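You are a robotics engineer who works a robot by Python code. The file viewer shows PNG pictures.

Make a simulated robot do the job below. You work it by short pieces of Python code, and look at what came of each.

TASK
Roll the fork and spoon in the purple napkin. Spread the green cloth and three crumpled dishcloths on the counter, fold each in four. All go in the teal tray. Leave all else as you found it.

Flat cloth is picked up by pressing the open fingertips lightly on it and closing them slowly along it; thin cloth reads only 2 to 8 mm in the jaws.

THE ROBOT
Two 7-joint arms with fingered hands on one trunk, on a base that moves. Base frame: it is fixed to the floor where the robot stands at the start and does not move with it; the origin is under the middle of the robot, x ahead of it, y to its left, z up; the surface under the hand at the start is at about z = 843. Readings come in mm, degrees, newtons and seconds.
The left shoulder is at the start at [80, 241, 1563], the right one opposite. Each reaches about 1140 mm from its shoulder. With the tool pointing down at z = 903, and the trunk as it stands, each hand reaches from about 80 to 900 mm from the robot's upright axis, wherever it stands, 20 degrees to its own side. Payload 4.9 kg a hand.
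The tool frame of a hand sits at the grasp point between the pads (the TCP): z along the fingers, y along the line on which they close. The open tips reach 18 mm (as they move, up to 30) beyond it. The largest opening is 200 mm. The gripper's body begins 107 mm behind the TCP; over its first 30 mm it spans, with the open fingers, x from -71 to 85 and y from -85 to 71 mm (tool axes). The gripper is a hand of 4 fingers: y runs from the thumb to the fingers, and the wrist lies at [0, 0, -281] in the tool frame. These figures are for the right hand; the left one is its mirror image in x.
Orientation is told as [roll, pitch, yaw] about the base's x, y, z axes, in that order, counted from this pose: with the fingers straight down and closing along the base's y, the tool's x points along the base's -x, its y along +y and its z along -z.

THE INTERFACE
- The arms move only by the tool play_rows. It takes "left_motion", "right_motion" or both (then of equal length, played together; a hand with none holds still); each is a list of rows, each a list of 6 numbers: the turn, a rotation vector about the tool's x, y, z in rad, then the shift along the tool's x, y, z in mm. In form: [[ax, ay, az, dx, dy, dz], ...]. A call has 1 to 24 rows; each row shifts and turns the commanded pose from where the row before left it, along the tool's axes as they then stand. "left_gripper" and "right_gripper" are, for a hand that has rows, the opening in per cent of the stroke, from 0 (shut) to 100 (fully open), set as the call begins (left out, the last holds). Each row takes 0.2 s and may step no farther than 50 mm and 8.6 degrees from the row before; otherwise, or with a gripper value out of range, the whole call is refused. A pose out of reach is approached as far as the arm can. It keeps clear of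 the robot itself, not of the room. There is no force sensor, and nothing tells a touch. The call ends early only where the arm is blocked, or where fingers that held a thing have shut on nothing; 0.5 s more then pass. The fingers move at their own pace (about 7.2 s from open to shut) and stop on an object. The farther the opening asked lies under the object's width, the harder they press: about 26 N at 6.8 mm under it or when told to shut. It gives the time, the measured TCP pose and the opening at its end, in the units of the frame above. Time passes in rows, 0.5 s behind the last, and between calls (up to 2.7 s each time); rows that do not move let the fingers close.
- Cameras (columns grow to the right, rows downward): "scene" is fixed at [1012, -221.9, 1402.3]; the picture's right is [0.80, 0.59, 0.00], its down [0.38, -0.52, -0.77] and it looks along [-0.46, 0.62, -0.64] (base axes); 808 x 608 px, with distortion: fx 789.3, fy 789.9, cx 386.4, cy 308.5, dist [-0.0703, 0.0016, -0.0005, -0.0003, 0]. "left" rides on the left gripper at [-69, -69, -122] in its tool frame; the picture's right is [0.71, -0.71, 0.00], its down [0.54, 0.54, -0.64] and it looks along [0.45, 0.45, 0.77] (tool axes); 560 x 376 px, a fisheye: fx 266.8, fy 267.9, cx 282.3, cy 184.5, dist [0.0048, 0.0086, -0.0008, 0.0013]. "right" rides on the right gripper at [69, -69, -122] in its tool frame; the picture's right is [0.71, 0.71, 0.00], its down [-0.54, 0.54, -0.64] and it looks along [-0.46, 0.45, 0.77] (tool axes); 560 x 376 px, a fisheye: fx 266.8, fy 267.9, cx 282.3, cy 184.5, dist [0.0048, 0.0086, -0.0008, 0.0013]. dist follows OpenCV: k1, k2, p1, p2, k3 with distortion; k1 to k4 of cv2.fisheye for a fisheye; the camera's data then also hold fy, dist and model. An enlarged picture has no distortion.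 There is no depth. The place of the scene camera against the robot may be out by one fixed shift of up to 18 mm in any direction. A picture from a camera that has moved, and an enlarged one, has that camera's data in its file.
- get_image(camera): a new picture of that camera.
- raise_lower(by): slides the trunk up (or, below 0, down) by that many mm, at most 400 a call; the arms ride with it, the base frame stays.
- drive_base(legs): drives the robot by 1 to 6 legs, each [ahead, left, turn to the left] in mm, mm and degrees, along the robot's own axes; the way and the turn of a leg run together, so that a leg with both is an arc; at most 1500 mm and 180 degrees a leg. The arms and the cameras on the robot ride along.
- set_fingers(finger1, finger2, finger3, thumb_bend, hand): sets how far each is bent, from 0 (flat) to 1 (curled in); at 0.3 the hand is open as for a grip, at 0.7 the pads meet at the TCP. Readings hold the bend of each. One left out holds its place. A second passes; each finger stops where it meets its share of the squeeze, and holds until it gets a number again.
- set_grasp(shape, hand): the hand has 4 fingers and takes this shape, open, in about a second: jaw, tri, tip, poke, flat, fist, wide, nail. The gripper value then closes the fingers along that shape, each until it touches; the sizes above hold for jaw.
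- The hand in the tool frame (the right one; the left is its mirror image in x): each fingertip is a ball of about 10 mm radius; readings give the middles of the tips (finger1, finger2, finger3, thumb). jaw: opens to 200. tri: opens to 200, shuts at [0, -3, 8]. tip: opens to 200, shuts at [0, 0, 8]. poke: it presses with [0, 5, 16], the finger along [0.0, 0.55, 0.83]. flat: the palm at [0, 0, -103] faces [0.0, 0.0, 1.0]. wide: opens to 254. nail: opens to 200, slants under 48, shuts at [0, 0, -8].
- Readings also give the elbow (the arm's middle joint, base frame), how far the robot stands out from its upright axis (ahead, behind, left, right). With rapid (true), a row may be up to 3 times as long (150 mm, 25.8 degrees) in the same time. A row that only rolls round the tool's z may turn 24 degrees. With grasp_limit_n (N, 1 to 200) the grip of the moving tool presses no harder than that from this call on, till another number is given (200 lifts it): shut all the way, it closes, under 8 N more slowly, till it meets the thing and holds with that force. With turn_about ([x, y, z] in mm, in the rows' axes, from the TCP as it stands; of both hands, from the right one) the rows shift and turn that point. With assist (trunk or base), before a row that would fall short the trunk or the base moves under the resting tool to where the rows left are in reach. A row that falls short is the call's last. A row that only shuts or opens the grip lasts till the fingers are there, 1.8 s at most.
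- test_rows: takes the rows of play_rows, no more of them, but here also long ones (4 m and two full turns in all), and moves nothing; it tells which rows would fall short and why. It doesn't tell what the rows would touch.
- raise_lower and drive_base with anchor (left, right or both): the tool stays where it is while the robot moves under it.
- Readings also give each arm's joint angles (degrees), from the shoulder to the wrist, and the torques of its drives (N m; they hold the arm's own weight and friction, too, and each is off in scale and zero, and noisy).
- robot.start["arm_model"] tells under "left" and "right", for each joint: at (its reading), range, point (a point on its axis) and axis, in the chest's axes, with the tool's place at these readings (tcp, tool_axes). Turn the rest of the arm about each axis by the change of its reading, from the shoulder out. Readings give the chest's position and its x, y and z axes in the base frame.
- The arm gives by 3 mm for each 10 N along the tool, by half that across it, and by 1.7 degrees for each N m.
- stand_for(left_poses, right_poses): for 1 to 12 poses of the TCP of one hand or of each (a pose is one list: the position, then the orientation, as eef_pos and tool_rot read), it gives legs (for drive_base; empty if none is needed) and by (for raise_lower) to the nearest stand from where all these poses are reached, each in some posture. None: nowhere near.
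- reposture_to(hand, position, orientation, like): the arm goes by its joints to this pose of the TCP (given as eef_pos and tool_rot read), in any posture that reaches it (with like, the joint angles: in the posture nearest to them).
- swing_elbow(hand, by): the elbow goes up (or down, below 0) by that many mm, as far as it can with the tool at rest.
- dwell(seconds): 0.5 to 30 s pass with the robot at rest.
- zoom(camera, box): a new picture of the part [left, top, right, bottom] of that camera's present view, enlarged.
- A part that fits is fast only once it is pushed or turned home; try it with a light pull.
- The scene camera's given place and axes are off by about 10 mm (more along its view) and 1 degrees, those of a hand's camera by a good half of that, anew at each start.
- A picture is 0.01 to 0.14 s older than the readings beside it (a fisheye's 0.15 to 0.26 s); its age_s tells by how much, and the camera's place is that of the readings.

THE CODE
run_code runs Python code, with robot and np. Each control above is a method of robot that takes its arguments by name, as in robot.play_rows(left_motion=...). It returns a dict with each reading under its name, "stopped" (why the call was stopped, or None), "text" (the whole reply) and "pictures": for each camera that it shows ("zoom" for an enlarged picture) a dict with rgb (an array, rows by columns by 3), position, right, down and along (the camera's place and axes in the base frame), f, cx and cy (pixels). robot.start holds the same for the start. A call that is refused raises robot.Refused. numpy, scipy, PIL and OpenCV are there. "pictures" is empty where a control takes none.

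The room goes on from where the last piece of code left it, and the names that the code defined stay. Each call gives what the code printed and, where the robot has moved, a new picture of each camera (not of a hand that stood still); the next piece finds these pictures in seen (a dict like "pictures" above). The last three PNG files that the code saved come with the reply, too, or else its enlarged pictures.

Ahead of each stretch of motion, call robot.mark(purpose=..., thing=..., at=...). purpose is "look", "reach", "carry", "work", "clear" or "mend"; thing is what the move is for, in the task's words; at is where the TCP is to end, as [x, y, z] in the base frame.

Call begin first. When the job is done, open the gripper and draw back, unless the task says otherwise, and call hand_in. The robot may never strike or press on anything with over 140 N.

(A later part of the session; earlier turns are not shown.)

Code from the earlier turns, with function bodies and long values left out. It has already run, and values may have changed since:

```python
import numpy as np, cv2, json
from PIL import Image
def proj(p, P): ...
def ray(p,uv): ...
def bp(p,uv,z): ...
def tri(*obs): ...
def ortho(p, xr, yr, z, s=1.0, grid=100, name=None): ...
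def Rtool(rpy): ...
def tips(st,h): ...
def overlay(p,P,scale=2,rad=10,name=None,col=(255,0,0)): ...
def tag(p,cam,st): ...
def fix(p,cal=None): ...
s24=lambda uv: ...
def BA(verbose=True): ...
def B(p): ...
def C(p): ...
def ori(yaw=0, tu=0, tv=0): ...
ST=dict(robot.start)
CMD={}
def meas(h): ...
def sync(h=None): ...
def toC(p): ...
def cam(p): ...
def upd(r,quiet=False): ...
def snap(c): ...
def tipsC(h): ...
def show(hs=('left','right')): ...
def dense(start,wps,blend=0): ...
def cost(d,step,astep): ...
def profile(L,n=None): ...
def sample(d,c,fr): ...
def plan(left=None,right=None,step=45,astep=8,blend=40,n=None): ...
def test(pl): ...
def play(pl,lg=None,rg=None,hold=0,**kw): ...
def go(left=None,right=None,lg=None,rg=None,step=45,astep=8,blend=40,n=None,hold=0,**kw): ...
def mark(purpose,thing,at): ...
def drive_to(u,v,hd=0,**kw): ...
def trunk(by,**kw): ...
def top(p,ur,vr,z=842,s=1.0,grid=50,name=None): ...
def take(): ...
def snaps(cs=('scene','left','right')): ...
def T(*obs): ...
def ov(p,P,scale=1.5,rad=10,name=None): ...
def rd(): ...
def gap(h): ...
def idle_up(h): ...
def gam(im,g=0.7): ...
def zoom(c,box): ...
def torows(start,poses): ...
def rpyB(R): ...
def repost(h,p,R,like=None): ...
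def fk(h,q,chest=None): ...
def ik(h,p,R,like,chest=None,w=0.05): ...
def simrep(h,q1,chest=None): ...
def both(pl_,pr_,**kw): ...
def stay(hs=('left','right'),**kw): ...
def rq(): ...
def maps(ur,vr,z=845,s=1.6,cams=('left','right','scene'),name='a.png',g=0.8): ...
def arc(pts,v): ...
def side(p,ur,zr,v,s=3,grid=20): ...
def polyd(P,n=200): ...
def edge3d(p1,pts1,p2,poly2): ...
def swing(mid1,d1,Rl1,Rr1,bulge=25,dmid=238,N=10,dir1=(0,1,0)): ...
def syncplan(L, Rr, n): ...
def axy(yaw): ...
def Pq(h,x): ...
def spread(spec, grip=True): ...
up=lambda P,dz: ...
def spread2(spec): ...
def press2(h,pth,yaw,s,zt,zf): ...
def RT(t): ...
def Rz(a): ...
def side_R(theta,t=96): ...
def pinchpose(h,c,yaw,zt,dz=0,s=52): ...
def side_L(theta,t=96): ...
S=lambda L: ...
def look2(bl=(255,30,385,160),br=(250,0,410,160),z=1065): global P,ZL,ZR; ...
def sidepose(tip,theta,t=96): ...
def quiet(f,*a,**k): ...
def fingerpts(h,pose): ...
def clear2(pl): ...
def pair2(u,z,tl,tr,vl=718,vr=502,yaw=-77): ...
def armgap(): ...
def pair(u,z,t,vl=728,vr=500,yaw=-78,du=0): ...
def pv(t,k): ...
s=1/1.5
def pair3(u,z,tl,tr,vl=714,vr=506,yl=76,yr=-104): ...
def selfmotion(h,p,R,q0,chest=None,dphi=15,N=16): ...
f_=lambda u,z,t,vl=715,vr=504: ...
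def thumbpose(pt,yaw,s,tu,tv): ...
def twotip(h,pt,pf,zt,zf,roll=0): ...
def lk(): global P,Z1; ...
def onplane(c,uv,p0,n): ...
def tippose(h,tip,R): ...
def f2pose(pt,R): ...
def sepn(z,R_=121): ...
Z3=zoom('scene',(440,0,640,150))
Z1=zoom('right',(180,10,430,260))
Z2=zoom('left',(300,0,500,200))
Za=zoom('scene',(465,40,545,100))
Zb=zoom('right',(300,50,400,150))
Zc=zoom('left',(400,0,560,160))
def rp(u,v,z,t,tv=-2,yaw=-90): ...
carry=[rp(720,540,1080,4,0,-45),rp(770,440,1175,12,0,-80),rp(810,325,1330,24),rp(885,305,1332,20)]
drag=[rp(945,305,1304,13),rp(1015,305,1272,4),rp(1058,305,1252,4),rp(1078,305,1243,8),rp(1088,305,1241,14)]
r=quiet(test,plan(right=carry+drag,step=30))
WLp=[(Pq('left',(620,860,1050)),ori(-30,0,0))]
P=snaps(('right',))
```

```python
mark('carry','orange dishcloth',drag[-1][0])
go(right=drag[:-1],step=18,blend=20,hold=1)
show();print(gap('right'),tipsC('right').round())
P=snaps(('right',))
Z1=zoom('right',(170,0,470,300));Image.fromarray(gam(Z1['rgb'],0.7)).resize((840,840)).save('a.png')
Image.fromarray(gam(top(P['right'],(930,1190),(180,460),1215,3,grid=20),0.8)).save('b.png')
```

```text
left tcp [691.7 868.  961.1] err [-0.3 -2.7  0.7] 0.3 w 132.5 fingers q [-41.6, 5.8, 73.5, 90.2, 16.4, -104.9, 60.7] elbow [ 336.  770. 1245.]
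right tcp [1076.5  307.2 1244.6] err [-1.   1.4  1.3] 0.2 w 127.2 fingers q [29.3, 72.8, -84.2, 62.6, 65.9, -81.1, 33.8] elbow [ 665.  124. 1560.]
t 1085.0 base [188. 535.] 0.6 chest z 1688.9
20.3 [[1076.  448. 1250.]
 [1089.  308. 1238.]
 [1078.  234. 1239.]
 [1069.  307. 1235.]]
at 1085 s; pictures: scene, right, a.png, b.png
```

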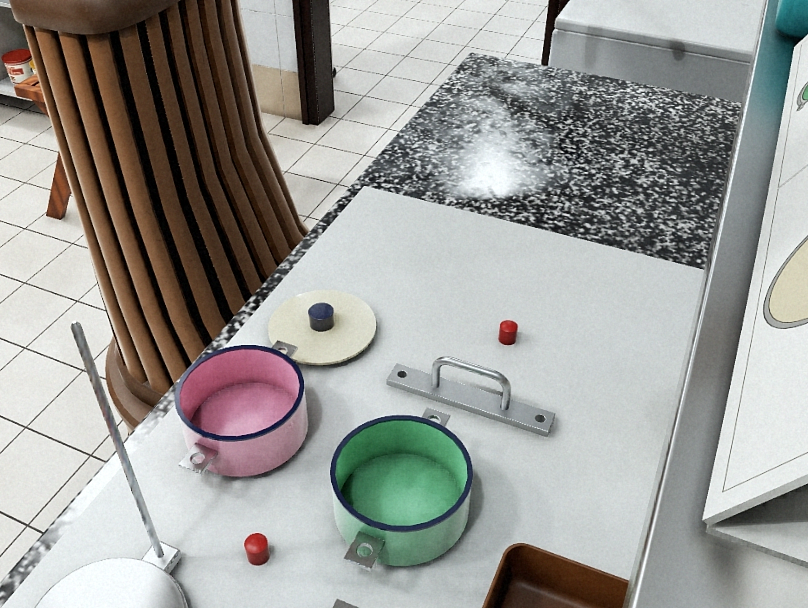

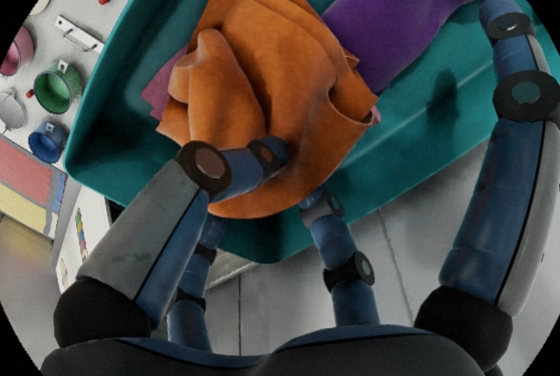

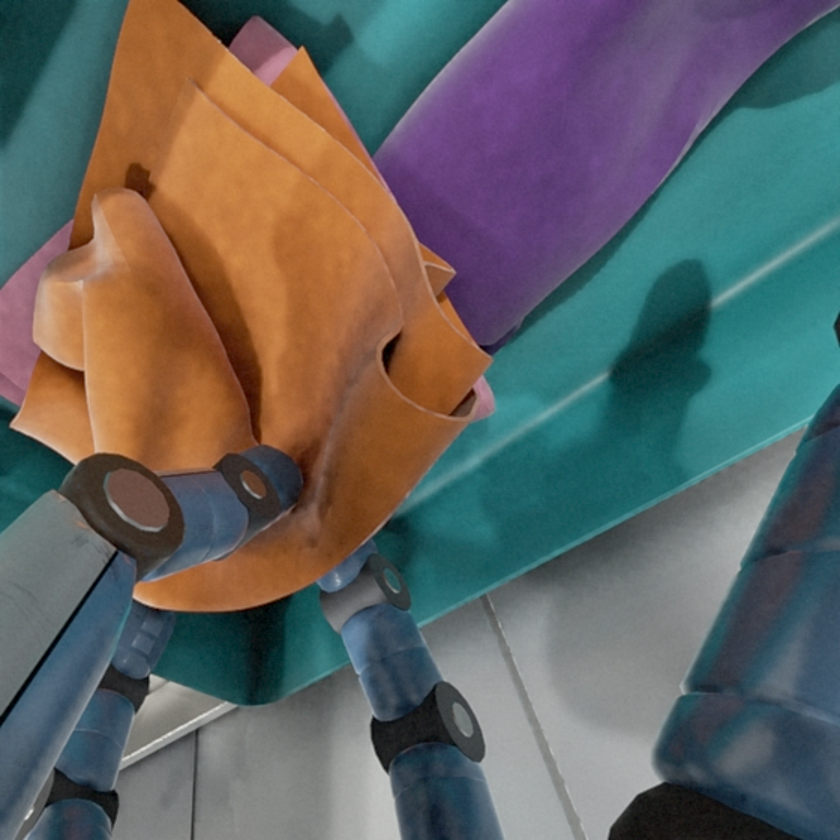

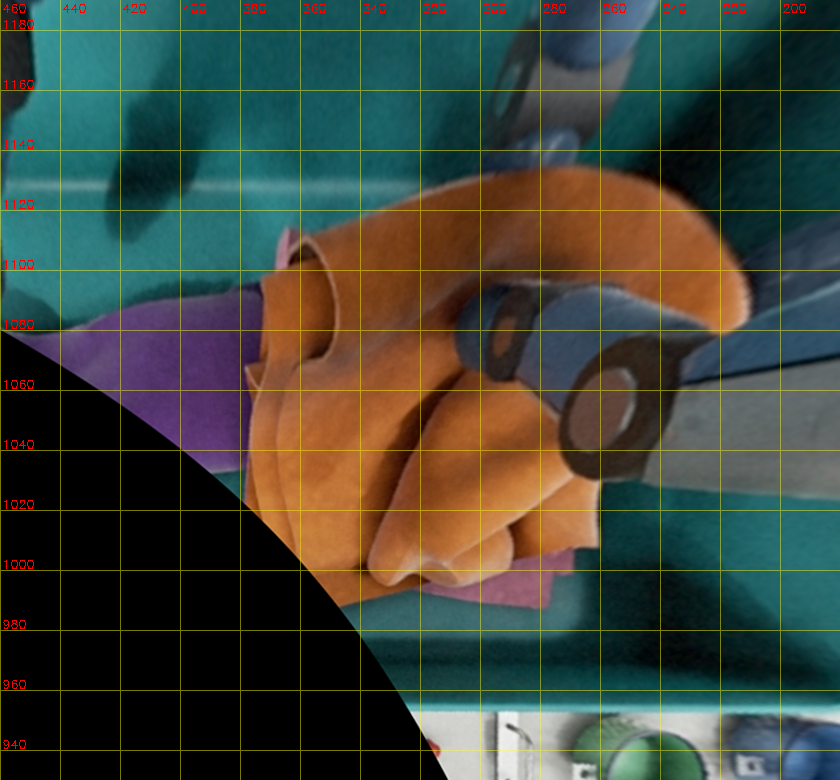

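```python
mark('carry','orange dishcloth',drag[-1][0])
go(right=[rp(1086,305,1240,12)],n=3)
mark('clear','orange dishcloth',(1085,310,1310))
upd(robot.set_fingers(finger2=0.60,thumb_bend=0.63,hand='right'))
print(gap('right'),tipsC('right').round())
Z1=zoom('right',(170,0,470,300));Image.fromarray(gam(Z1['rgb'],0.7)).resize((840,840)).save('c.png')
go(right=[rp(1094,305,1268,16),rp(1090,308,1312,16)],step=14,blend=15,hold=1)
show();print(gap('right'),tipsC('right').round())
P=snaps(('right',))
Z1=zoom('right',(170,0,470,300));Image.fromarray(gam(Z1['rgb'],0.7)).resize((840,840)).save('a.png')
Image.fromarray(gam(top(P['right'],(930,1190),(180,460),1220,3,grid=20),0.8)).save('b.png')
```

```text
58.4 [[1084.  447. 1247.]
 [1116.  306. 1241.]
 [1086.  233. 1236.]
 [1059.  306. 1228.]]
left tcp [691.9 867.9 961. ] err [-0.1 -2.8  0.6] 0.3 w 132.5 fingers q [-41.6, 5.8, 73.5, 90.3, 16.4, -105.0, 60.7] elbow [ 336.  770. 1244.]
right tcp [1088.4  308.8 1313.9] err [-1.1  0.   1.6] 0.2 w 129.5 fingers q [33.4, 75.7, -82.9, 72.9, 62.3, -81.0, 39.4] elbow [ 657.   93. 1582.]
t 1090.5 base [188. 535.] 0.6 chest z 1687.5
61.9 [[1087.  450. 1318.]
 [1124.  309. 1315.]
 [1090.  235. 1309.]
 [1065.  308. 1299.]]
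at 1090 s; pictures: scene, right, c.png, a.png, b.png
```

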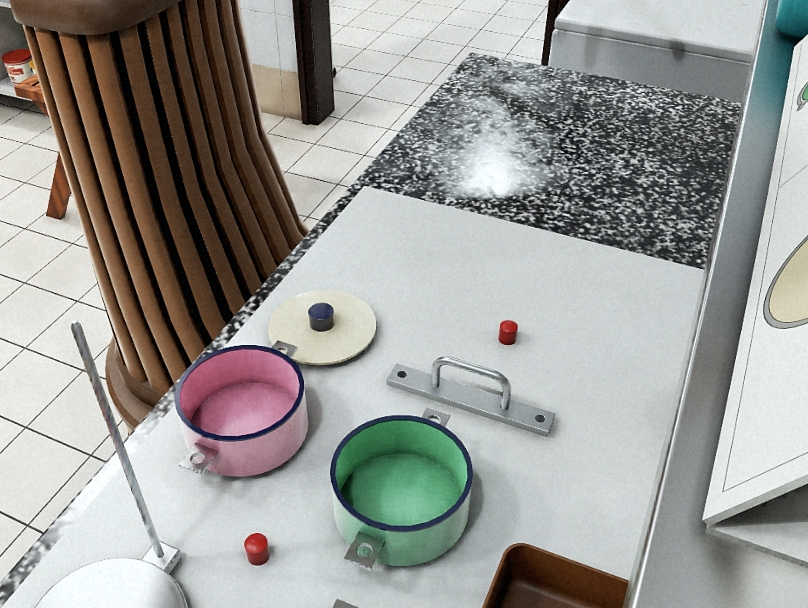

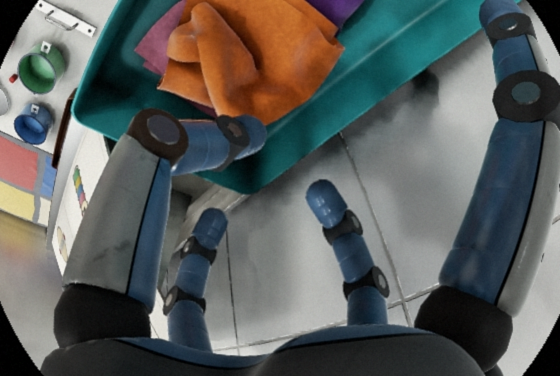

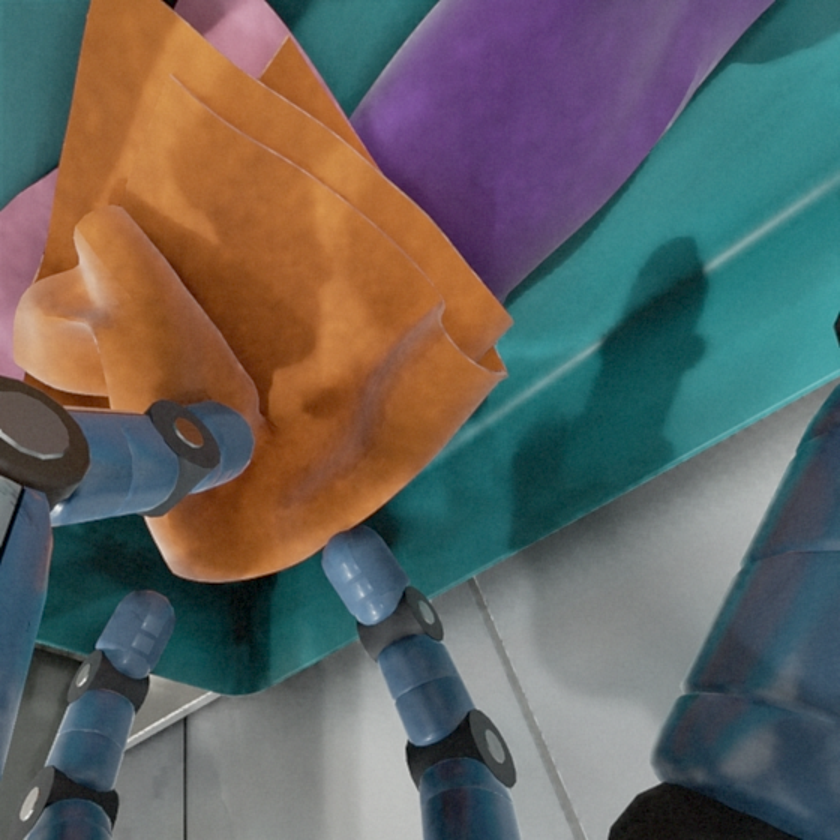

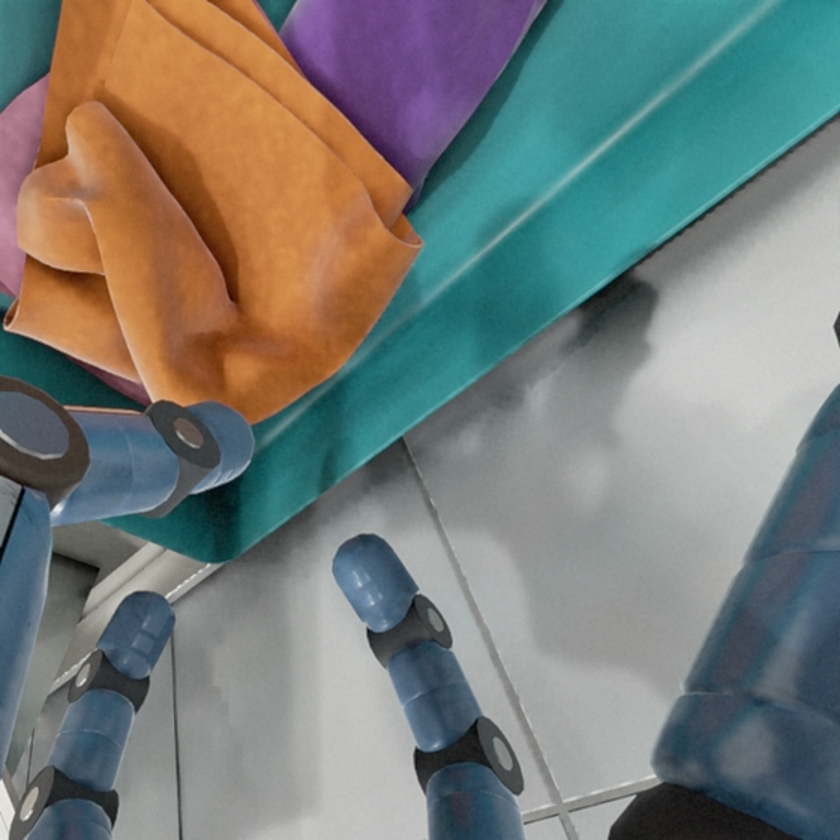

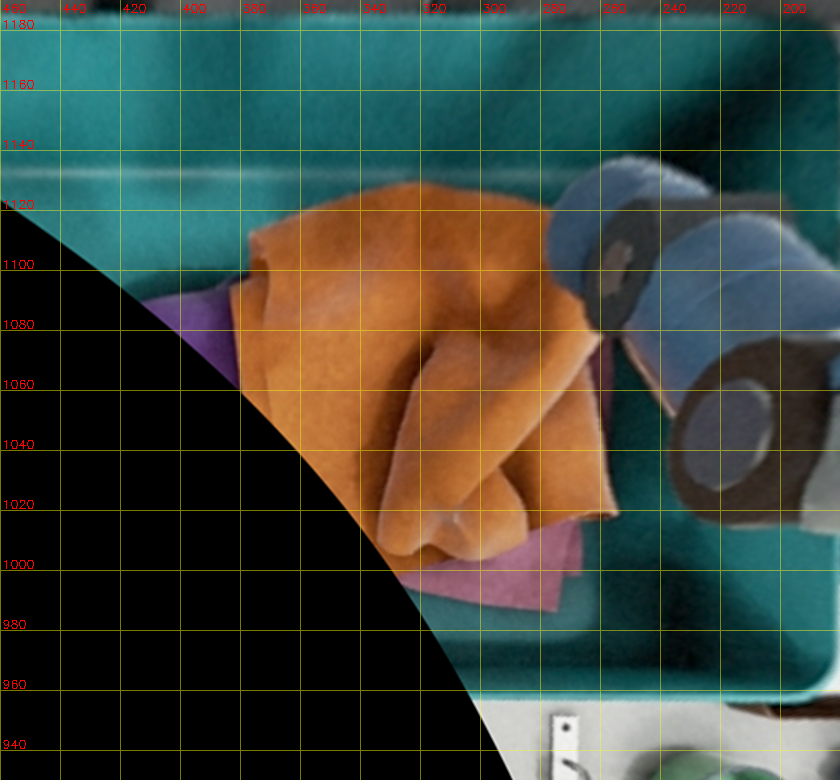

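```python
ZA=Z1;PA=P['right']
G=tippose('right',(1035,318,1302),ori(-35,8,-6))
pl=plan(right=[G],step=20)
r=quiet(test,pl);print(r['text'][:400])
if 'short' not in r['text']:
    mark('mend','orange dishcloth',G[0]);play(pl,hold=1)
    show();print(tipsC('right').round())
    P=snaps(('right',))
    ZB=zoom('right',(130,0,400,270));Image.fromarray(gam(ZB['rgb'],0.7)).resize((840,840)).save('a.png')
    Image.fromarray(gam(np.hstack([top(PA,(960,1150),(220,400),1240,4,grid=20),top(P['right'],(960,1150),(220,400),1240,4,grid=20)]),0.8)).save('b.png')
```

```text
every row is in reach
right fingertips at the last pose, as now bent (base frame): [[809.0, 589.0, 1297.0], [953.0, 567.0, 1304.0], [1006.0, 507.0, 1317.0], [929.0, 510.0, 1304.0]]
left tcp [691.9 867.9 960.9] err [-0.1 -2.8  0.5] 0.3 w 132.5 fingers q [-41.6, 5.8, 73.5, 90.2, 16.3, -104.9, 60.7] elbow [ 336.  770. 1245.]
right tcp [1031.8  319.9 1312.1] err [-1.6  0.2  1.9] 0.2 w 129.5 fingers q [33.3, 80.5, -90.0, 77.0, 70.8, -86.2, -10.2] elbow [ 662.   91. 1615.]
t 1092.9 base [188. 535.] 0.6 chest z 1688.3
[[ 917.  401. 1297.]
 [1053.  348. 1303.]
 [1092.  278. 1317.]
 [1018.  297. 1304.]]
at 1093 s; pictures: scene, right, a.png, b.png
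```

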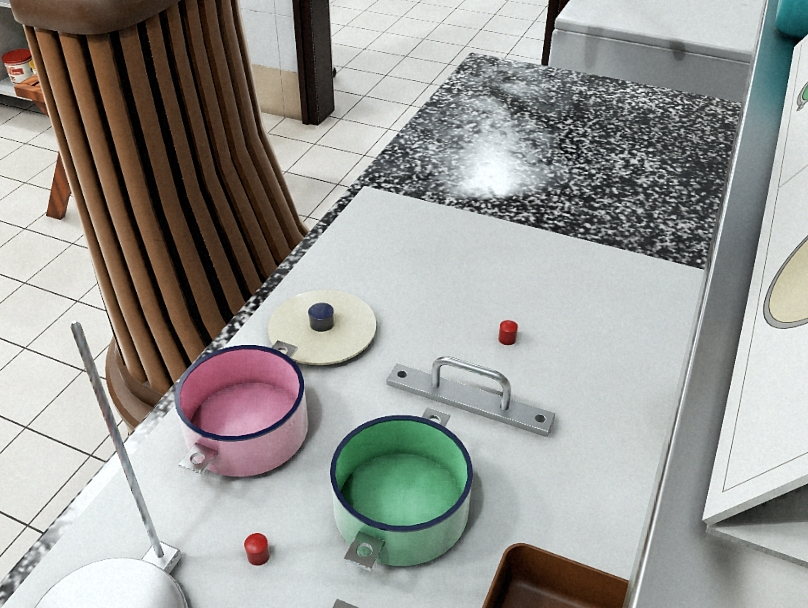

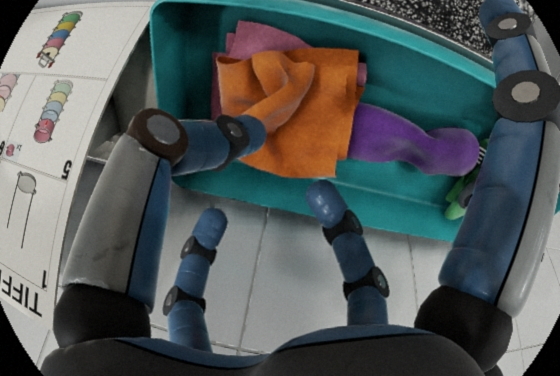

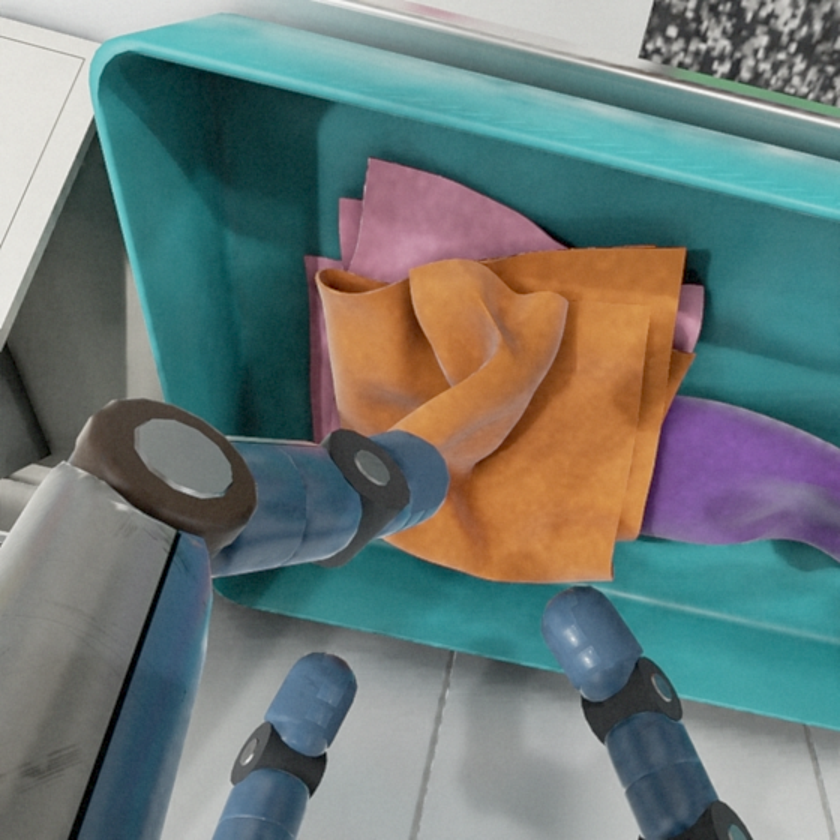

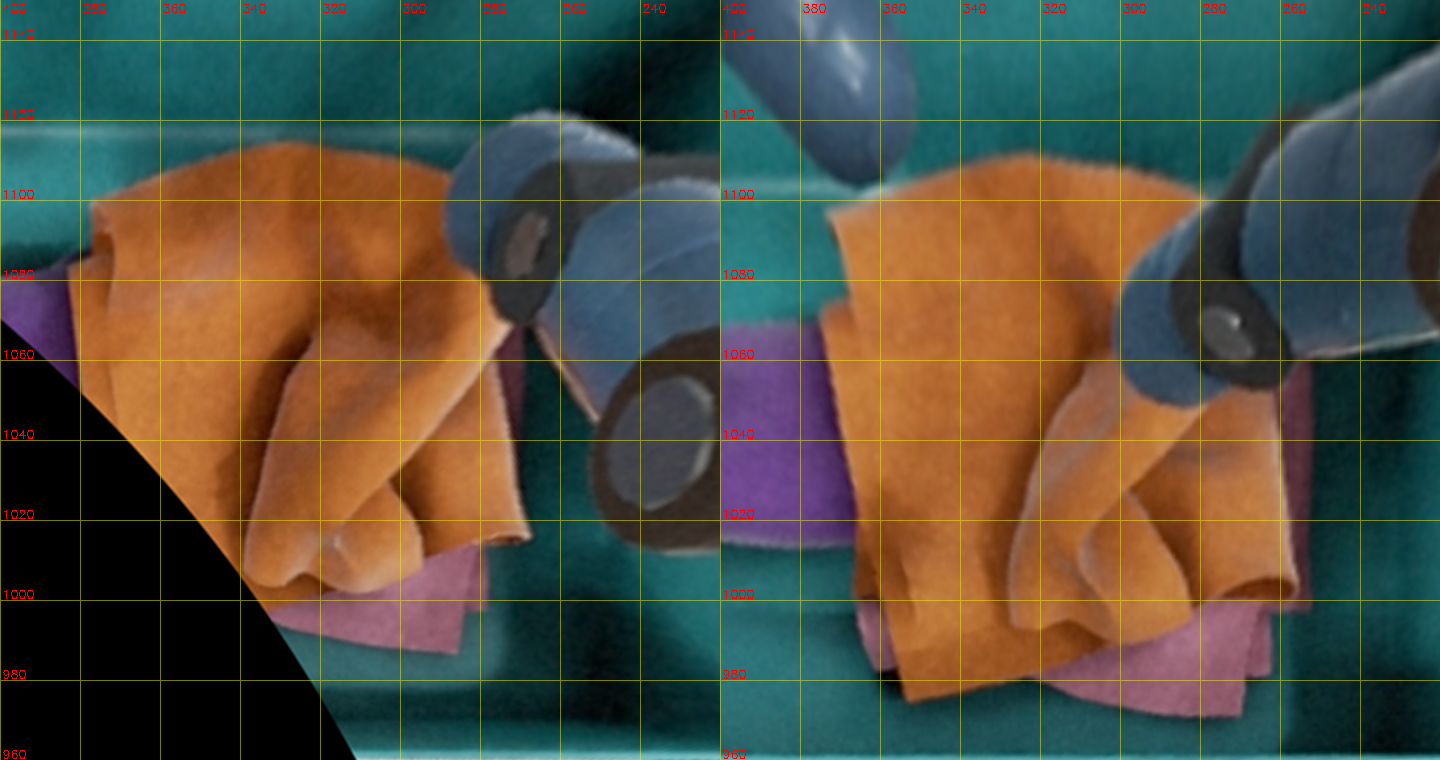

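```python
for nm,a,b in (('lobe1 end',(85,102),(555,293)),('valley',(68,155),(520,294)),('junction',(103,275),(451,388)),('dimple',(83,198),(497,340)),('lower fold corner',(5,327),(318,273)),('pinch pt',(237,305),(470,470)),('outer crest open',(422,243),(612,580)),('inner crest open',(411,190),(637,540)),('lobe2 corner',(20,250),(411,270))):
    X,r=T((ZA,np.array(a)*s),(ZB,np.array(b)*s));print(nm,X.round(1),r)
for nm,b in (('pink c1',(370,158)),('pink c2',(340,198)),('pink c3',(305,257))):
    print(nm,[bp(cam(ZB),np.array(b)*s,z) for z in (1182,1192)])
for nm,b in (('or near inner',(685,248)),('or near outer',(650,305)),('or far',(695,353)),('or far2',(655,245))):
    print(nm,[bp(cam(ZB),np.array(b)*s,z) for z in (1205,1215)])
ZC=zoom('right',(230,20,380,170));Image.fromarray(gam(ZC['rgb'],0.7)).resize((840,840)).save('a.png')
```

```text
lobe1 end [1009.2  325.8 1198.2] [0.3 0.3]
valley [1010.5  313.3 1205. ] [1. 1.]
junction [1032.9  298.3 1231.5] [0.8 0.8]
dimple [1018.7  310.1 1220.6] [0.6 0.6]
lower fold corner [1021.5  242.2 1198.9] [1.3 1.3]
pinch pt [1086.5  308.5 1201.7] [1. 1.]
outer crest open [1105.1  376.7 1231.7] [0.2 0.2]
inner crest open [1096.6  384.1 1214.5] [1.2 1.2]
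lobe2 corner [1012.6  275.2 1201.3] [1.4 1.4]
pink c1 [array([ 987.2,  256.5, 1182. ]), array([ 984.5,  258.9, 1192. ])]
pink c2 [array([1001. ,  246.3, 1182. ]), array([ 997.7,  249.2, 1192. ])]
pink c3 [array([1023.2,  232.9, 1182. ]), array([1018.9,  236.4, 1192. ])]
or near inner [array([ 985.2,  361.1, 1205. ]), array([ 982.3,  358.9, 1215. ])]
or near outer [array([1003.8,  356.8, 1205. ]), array([1000. ,  354.9, 1215. ])]
or far [array([1015.9,  377.5, 1205. ]), array([1011.5,  374.6, 1215. ])]
or far2 [array([ 986.2,  351.9, 1205. ]), array([ 983.3,  350.2, 1215. ])]
at 1093 s; pictures: a.png
```

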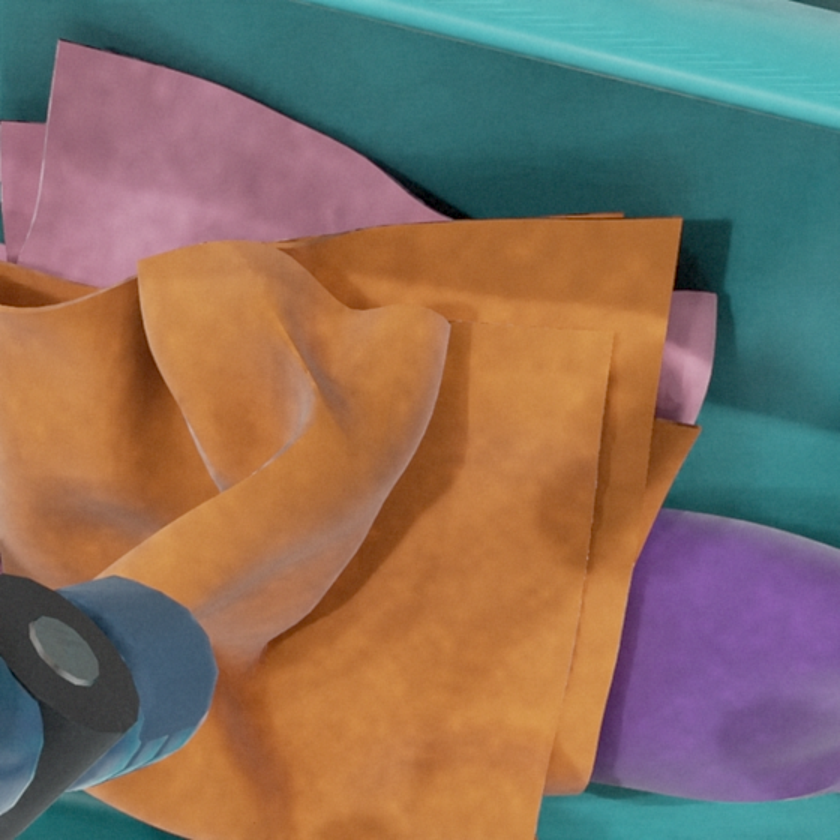

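```python
f3=np.array(ST['right_fingertips'][2]);print(f3)
def f3pose(pt,tu=3,tv=17,yaw=-90):
    R=ori(yaw,tu,tv);return (Pq('right',np.array(pt,float)-R@f3),R)
G0=f3pose((1030,308,1266));G2=f3pose((1012,258,1226))
for g in (G0,G2):
    print((g[0]+np.array(ST['right_fingertips'])@g[1].T).round(),(g[0]+np.array([[-92,0,-40],[-60,0,-125],[69,-69,-122],[0,65,-45],[-85,0,-150]])@g[1].T).round())
pl=plan(right=[(CMD['right'][0]+np.array([0,25,0]),ori(-62,5,5)),G0],step=20,blend=20)
r=quiet(test,plan(right=[G0,G2]));print(r['text'][:200])
if 'short' not in r['text']:
    mark('mend','orange dishcloth',G0[0]);play(pl,hold=1)
    show();print(tipsC('right').round())
    P=snaps(('right',))
    ZD=zoom('right',(130,90,330,290));Image.fromarray(gam(ZD['rgb'],0.7)).resize((840,840)).save('a.png');print(cam(ZD)['position'].round(),cam(ZB)['position'].round(),cam(ZA)['position'].round())
```

```text
[-73.3   0.4   7.9]
[[1027.  508. 1345.]
 [1063.  379. 1289.]
 [1030.  309. 1266.]
 [1001.  379. 1286.]] [[1027.  277. 1307.]
 [1022.  283. 1397.]
 [ 952.  407. 1428.]
 [1091.  363. 1342.]
 [1021.  251. 1414.]]
[[1009.  458. 1305.]
 [1045.  329. 1249.]
 [1012.  259. 1226.]
 [ 983.  329. 1246.]] [[1009.  227. 1267.]
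 [1004.  233. 1357.]
 [ 934.  357. 1388.]
 [1073.  313. 1302.]
 [1003.  201. 1374.]]
every row is in reach
right fingertips at the last pose, as now bent (base frame): [[884.0, 666.0, 1308.0], [948.0, 547.0, 1251.0], [930.0, 471.0, 1228.0], [888.0, 534.0, 1248.0]]
left tcp [691.8 868.  961. ] err [-0.2 -2.7  0.6] 0.3 w 132.5 fingers q [-41.5, 5.8, 73.5, 90.2, 16.3, -104.9, 60.7] elbow [ 336.  770. 1245.]
right tcp [1026.5  376.4 1296.6] err [-1.6 -0.1  1.4] 0.2 w 129.5 fingers q [34.5, 70.7, -77.9, 71.9, 80.1, -82.4, 34.4] elbow [ 644.   91. 1549.]
t 1095.0 base [188. 535.] 0.6 chest z 1688.3
[[1026.  508. 1347.]
 [1062.  379. 1290.]
 [1028.  309. 1267.]
 [1000.  379. 1287.]]
[ 952.  406. 1428.] [ 922.  315. 1420.] [ 990.  380. 1409.]
at 1095 s; pictures: scene, right, a.png
```

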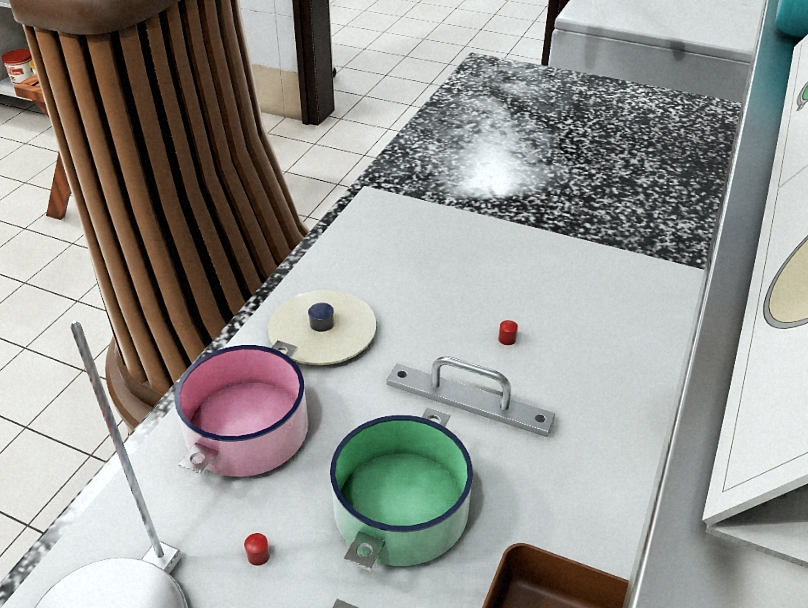

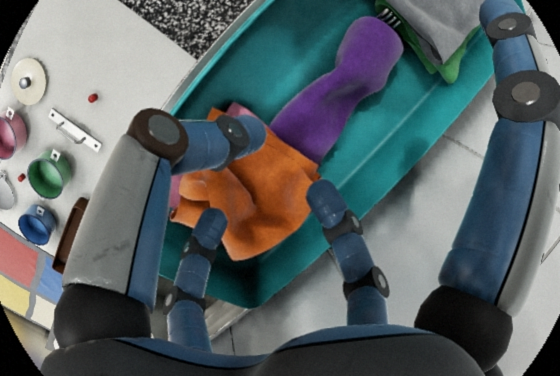

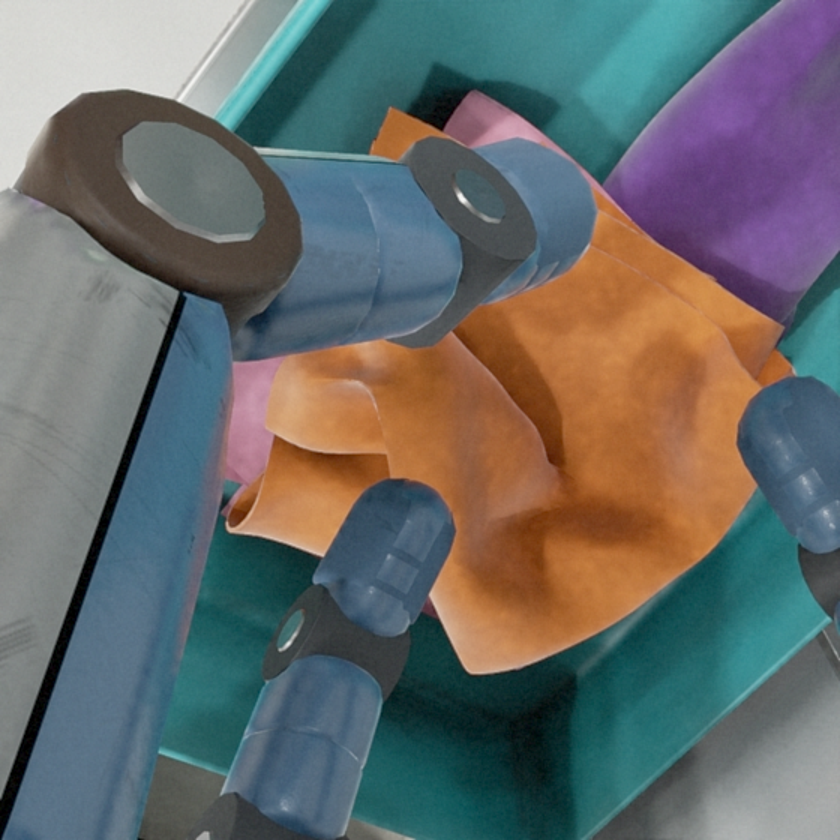

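```python
for nm,d,b,a in (('dimple',(372,388),(497,340),(83,198)),('lower fold corner',(226,527),(318,273),(5,327)),('pinch pt',(556,470),(470,470),(237,305)),('near inner',(390,107),(685,248),None)):
    print(nm,T((ZD,np.array(d)*s),(ZB,np.array(b)*s)))
print('crease');E=edge3d(ZD,np.array([(380,410),(387,455),(395,490)])*s,ZB,np.array([(500,340),(490,360),(451,388),(420,408),(385,432)])*s)
print('crease A');E=edge3d(ZD,np.array([(380,410),(387,455),(440,620)])*s,ZA,np.array([(83,198),(95,235),(103,275),(125,340),(150,400)])*s)
print('edge +v');E=edge3d(ZD,np.array([(460,340),(500,385),(535,425)])*s,ZB,np.array([(567,300),(560,350),(535,400),(500,448),(475,467)])*s)
```

```text
dimple (array([1019.9,  309.6, 1219.2]), array([0.1, 0.1]))
lower fold corner (array([1019.5,  243.8, 1201.4]), array([0.2, 0.2]))
pinch pt (array([1084.6,  308.5, 1202.6]), array([1.8, 1.8]))
near inner (array([ 987.1,  362.7, 1197.6]), array([0.2, 0.2]))
crease
[253.33333333 273.33333333] [1022.5  309.  1226.2] [0.1 0.1]
[258.         303.33333333] [1029.5  301.8 1230.4] [0.1 0.1]
[263.33333333 326.66666667] [1037.   294.7 1230.7] [0.1 0.1]
crease A
[253.33333333 273.33333333] [1018.5  314.3 1237.1] [0.1 0.1]
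[258.         303.33333333] [1028.8  302.8 1232.1] [0.2 0.2]
[293.33333333 413.33333333] [1072.   266.5 1230.2] [0.3 0.3]
edge +v
[306.66666667 226.66666667] [1031.6  329.5 1211. ] [0.1 0.1]
[333.33333333 256.66666667] [1047.8  325.3 1211.2] [0.1 0.1]
[356.66666667 283.33333333] [1064.9  319.9 1207.8] [0.2 0.2]
at 1095 s; pictures: none, as the robot has not moved
```

```python
mark('mend','orange dishcloth',f3pose((1021,275,1222))[0])
go(right=[f3pose((1038,322,1245)),f3pose((1037,319,1228))],step=10,blend=8)
go(right=[f3pose((1029,298,1225)),f3pose((1023,278,1221))],step=7,blend=10)
print(tipsC('right').round())
P=snaps(('right',))
ZE=zoom('right',(130,90,330,290));Image.fromarray(gam(ZE['rgb'],0.7)).resize((840,840)).save('a.png')
```

```text
[[1018.  478. 1302.]
 [1055.  349. 1245.]
 [1021.  279. 1222.]
 [ 993.  348. 1242.]]
at 1099 s; pictures: scene, right, a.png
```

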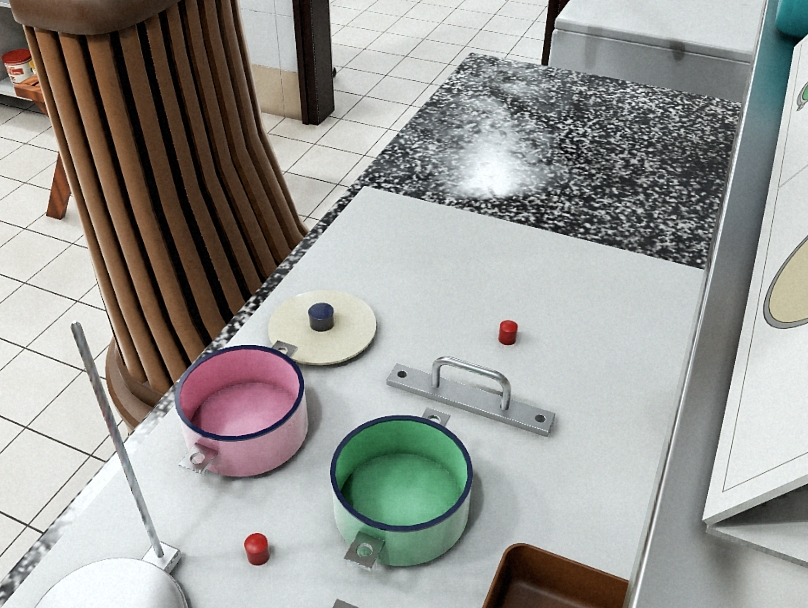

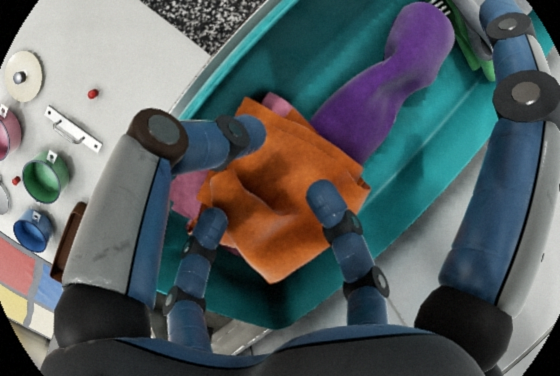

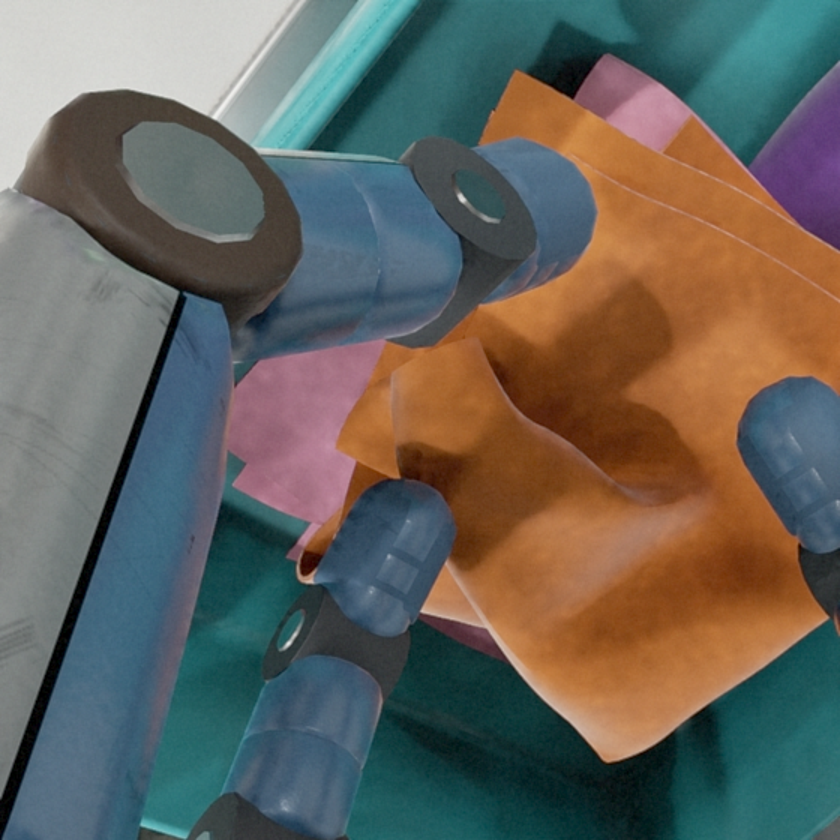

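```python
Image.fromarray(gam(np.hstack([top(P['right'],(960,1150),(220,400),1205,4,grid=20),top(P['right'],(960,1150),(220,400),1222,4,grid=20)]),0.8)).save('b.png')
```

```text
at 1099 s; pictures: b.png
```

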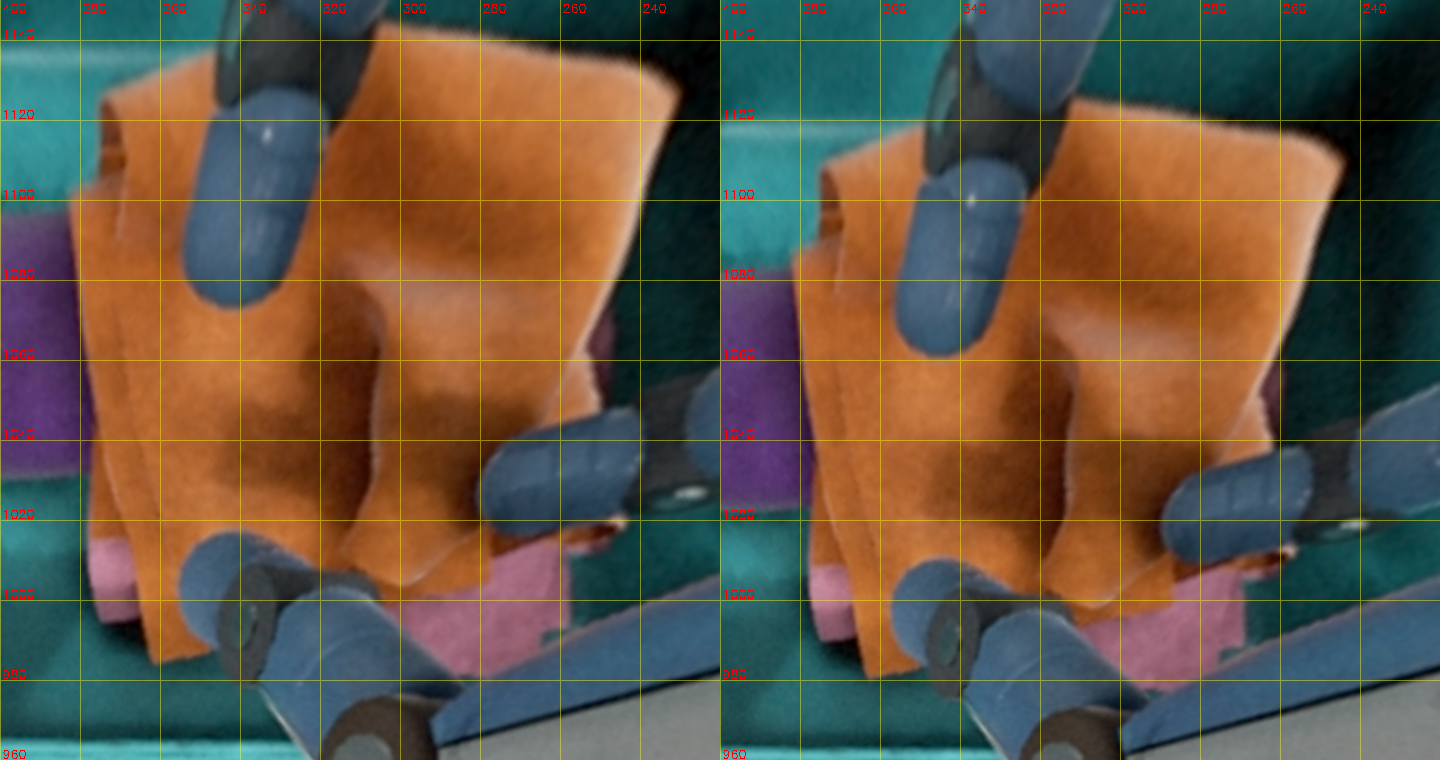

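```python
mark('mend','orange dishcloth',f3pose((1018,258,1216))[0])
go(right=[f3pose((1023,279,1242)),f3pose((1028,308,1240)),f3pose((1028,308,1219))],step=14,blend=12)
go(right=[f3pose((1022,285,1217)),f3pose((1018,258,1215))],step=7,blend=10)
print(tipsC('right').round())
P=snaps(('right',))
ZE=zoom('right',(130,90,380,340));Image.fromarray(gam(ZE['rgb'],0.7)).resize((840,840)).save('a.png')
Image.fromarray(gam(np.hstack([top(P['right'],(960,1150),(220,400),1205,4,grid=20),top(P['right'],(960,1150),(220,400),1222,4,grid=20)]),0.8)).save('b.png')
```

```text
[[1014.  457. 1296.]
 [1050.  328. 1239.]
 [1017.  258. 1216.]
 [ 988.  328. 1236.]]
at 1103 s; pictures: scene, right, a.png, b.png
```

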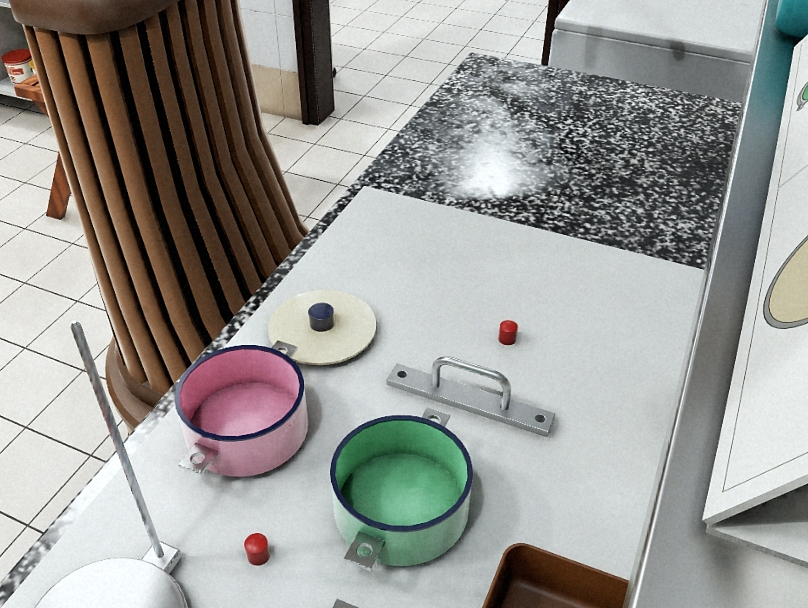

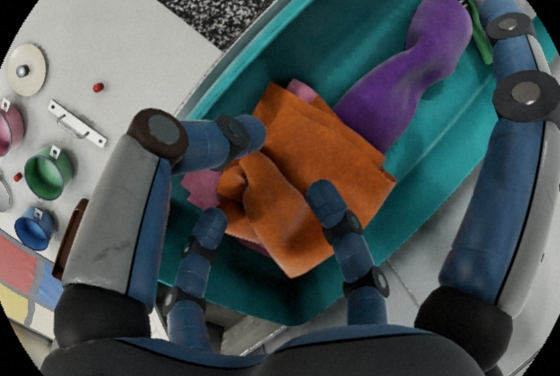

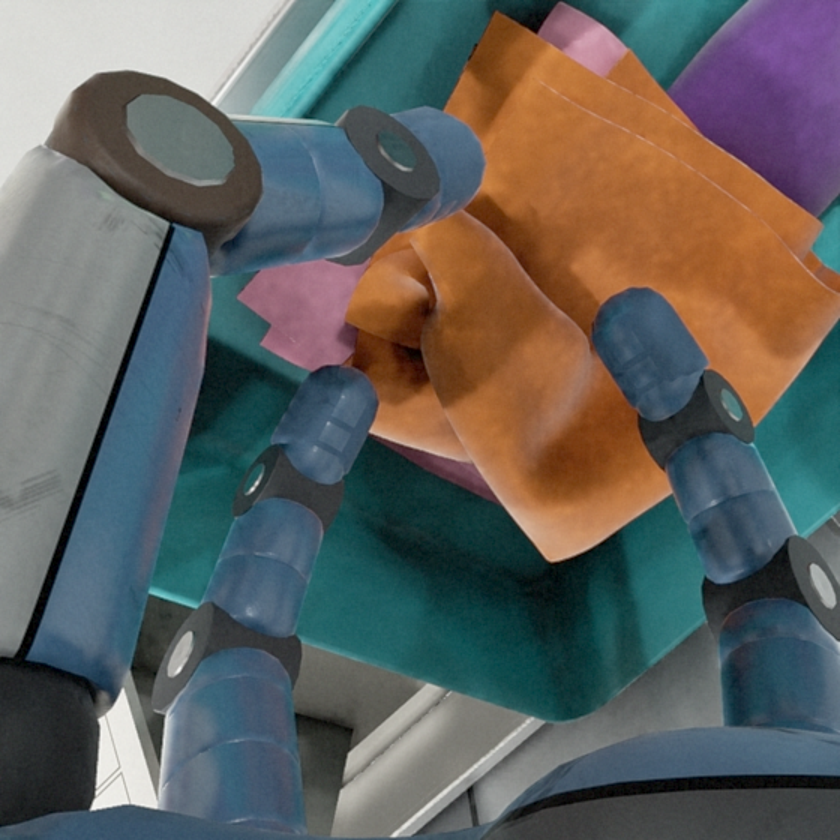

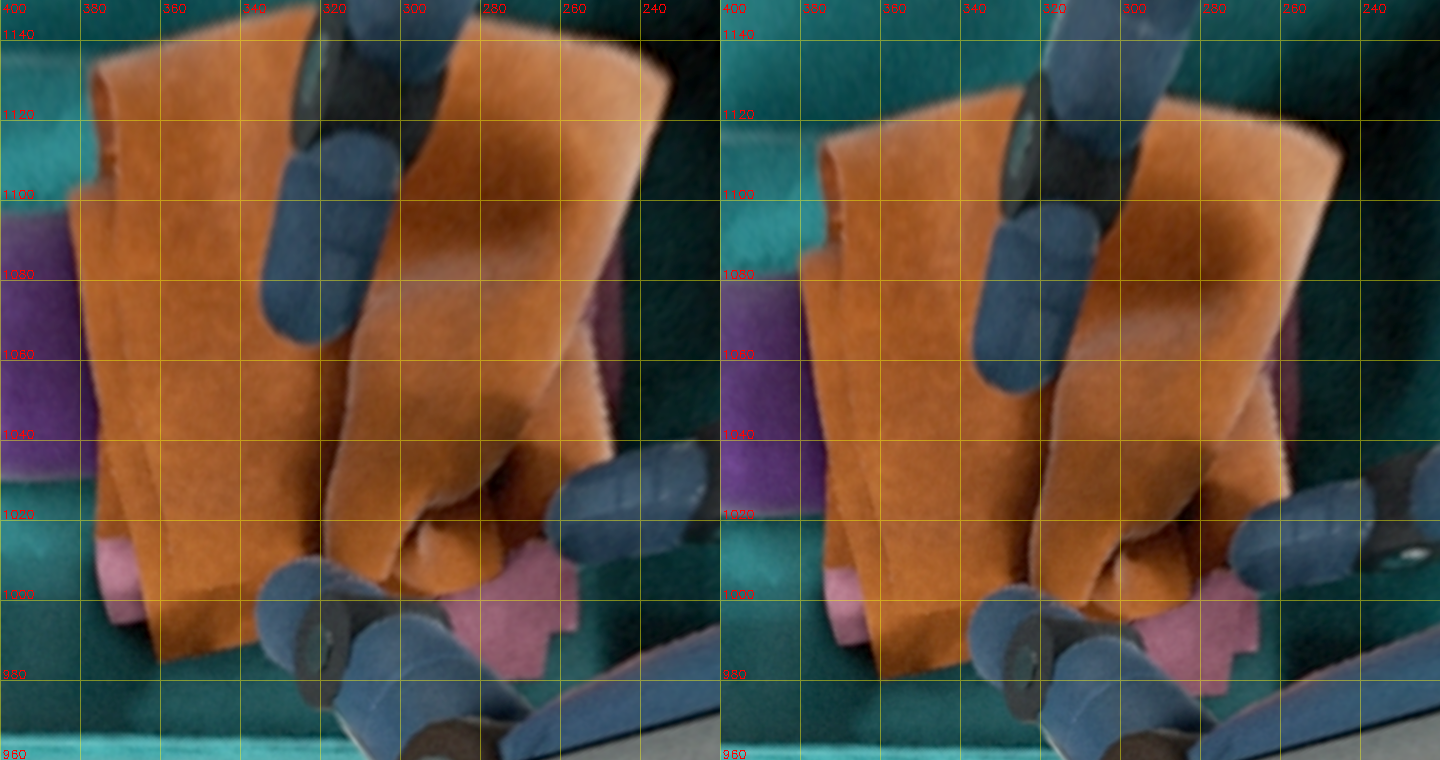

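```python
PE=P['right']
ft=np.array(ST['right_fingertips']);print(ft)
def pinchR(c,yaw,tu,tv):
    R=ori(yaw,tu,tv);return (Pq('right',np.array(c,float)-8*R[:,2]),R)
H0=pinchR((1027,297,1275),-16,17,-6)
pts=np.array([[140,0,-9],[113,0,-47],[58,0,-125],[-73,0,8],[-92,0,-40],[0,-65,-45],[0,65,-45],[69,-69,-122]])
for g in (pinchR((1027,297,1216),-16,17,-6),pinchR((1018,262,1222),-5,17,-14)): print((g[0]+pts@g[1].T).round().tolist())
W=[up(CMD['right'],40),(Pq('right',(1018,318,1300)),ori(-55,10,4)),H0]
pl=plan(right=W,step=22,blend=20)
r=quiet(test,plan(right=W+[pinchR((1027,297,1216),-16,17,-6),pinchR((1018,262,1222),-5,17,-14)]));print(r['text'][:200])
print(np.round([ (p+pts[0]@R.T) for p,R in pl['right']]).tolist())
```

```text
[[ 1.405e+02  6.000e-01 -9.400e+00]
 [ 1.000e-01  3.480e+01  8.600e+00]
 [-7.330e+01  4.000e-01  7.900e+00]
 [-3.000e-01 -2.710e+01  8.000e+00]]
[[893.0, 336.0, 1189.0], [907.0, 333.0, 1234.0], [935.0, 327.0, 1325.0], [1093.0, 279.0, 1239.0], [1097.0, 279.0, 1290.0], [993.0, 241.0, 1268.0], [1029.0, 366.0, 1265.0], [906.0, 263.0, 1320.0]]
[[880.0, 274.0, 1195.0], [894.0, 281.0, 1238.0], [924.0, 297.0, 1328.0], [1087.0, 259.0, 1245.0], [1091.0, 270.0, 1295.0], [994.0, 212.0, 1285.0], [1010.0, 338.0, 1258.0], [906.0, 230.0, 1336.0]]
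every row is in reach
right fingertips at the last pose, as now bent (base frame): [[797.0, 457.0, 1196.0], [932.0, 510.0, 1216.0], [1004.0, 488.0, 1246.0], [938.0, 450.0, 1229.0]]
[[1015.0, 458.0, 1305.0], [1015.0, 458.0, 1326.0], [1001.0, 458.0, 1330.0], [984.0, 456.0, 1324.0], [968.0, 451.0, 1318.0], [953.0, 444.0, 1312.0], [939.0, 435.0, 1304.0], [926.0, 421.0, 1294.0], [916.0, 405.0, 1282.0], [907.0, 387.0, 1272.0], [900.0, 367.0, 1262.0], [895.0, 347.0, 1252.0], [893.0, 336.0, 1248.0]]
at 1103 s; pictures: scene
```

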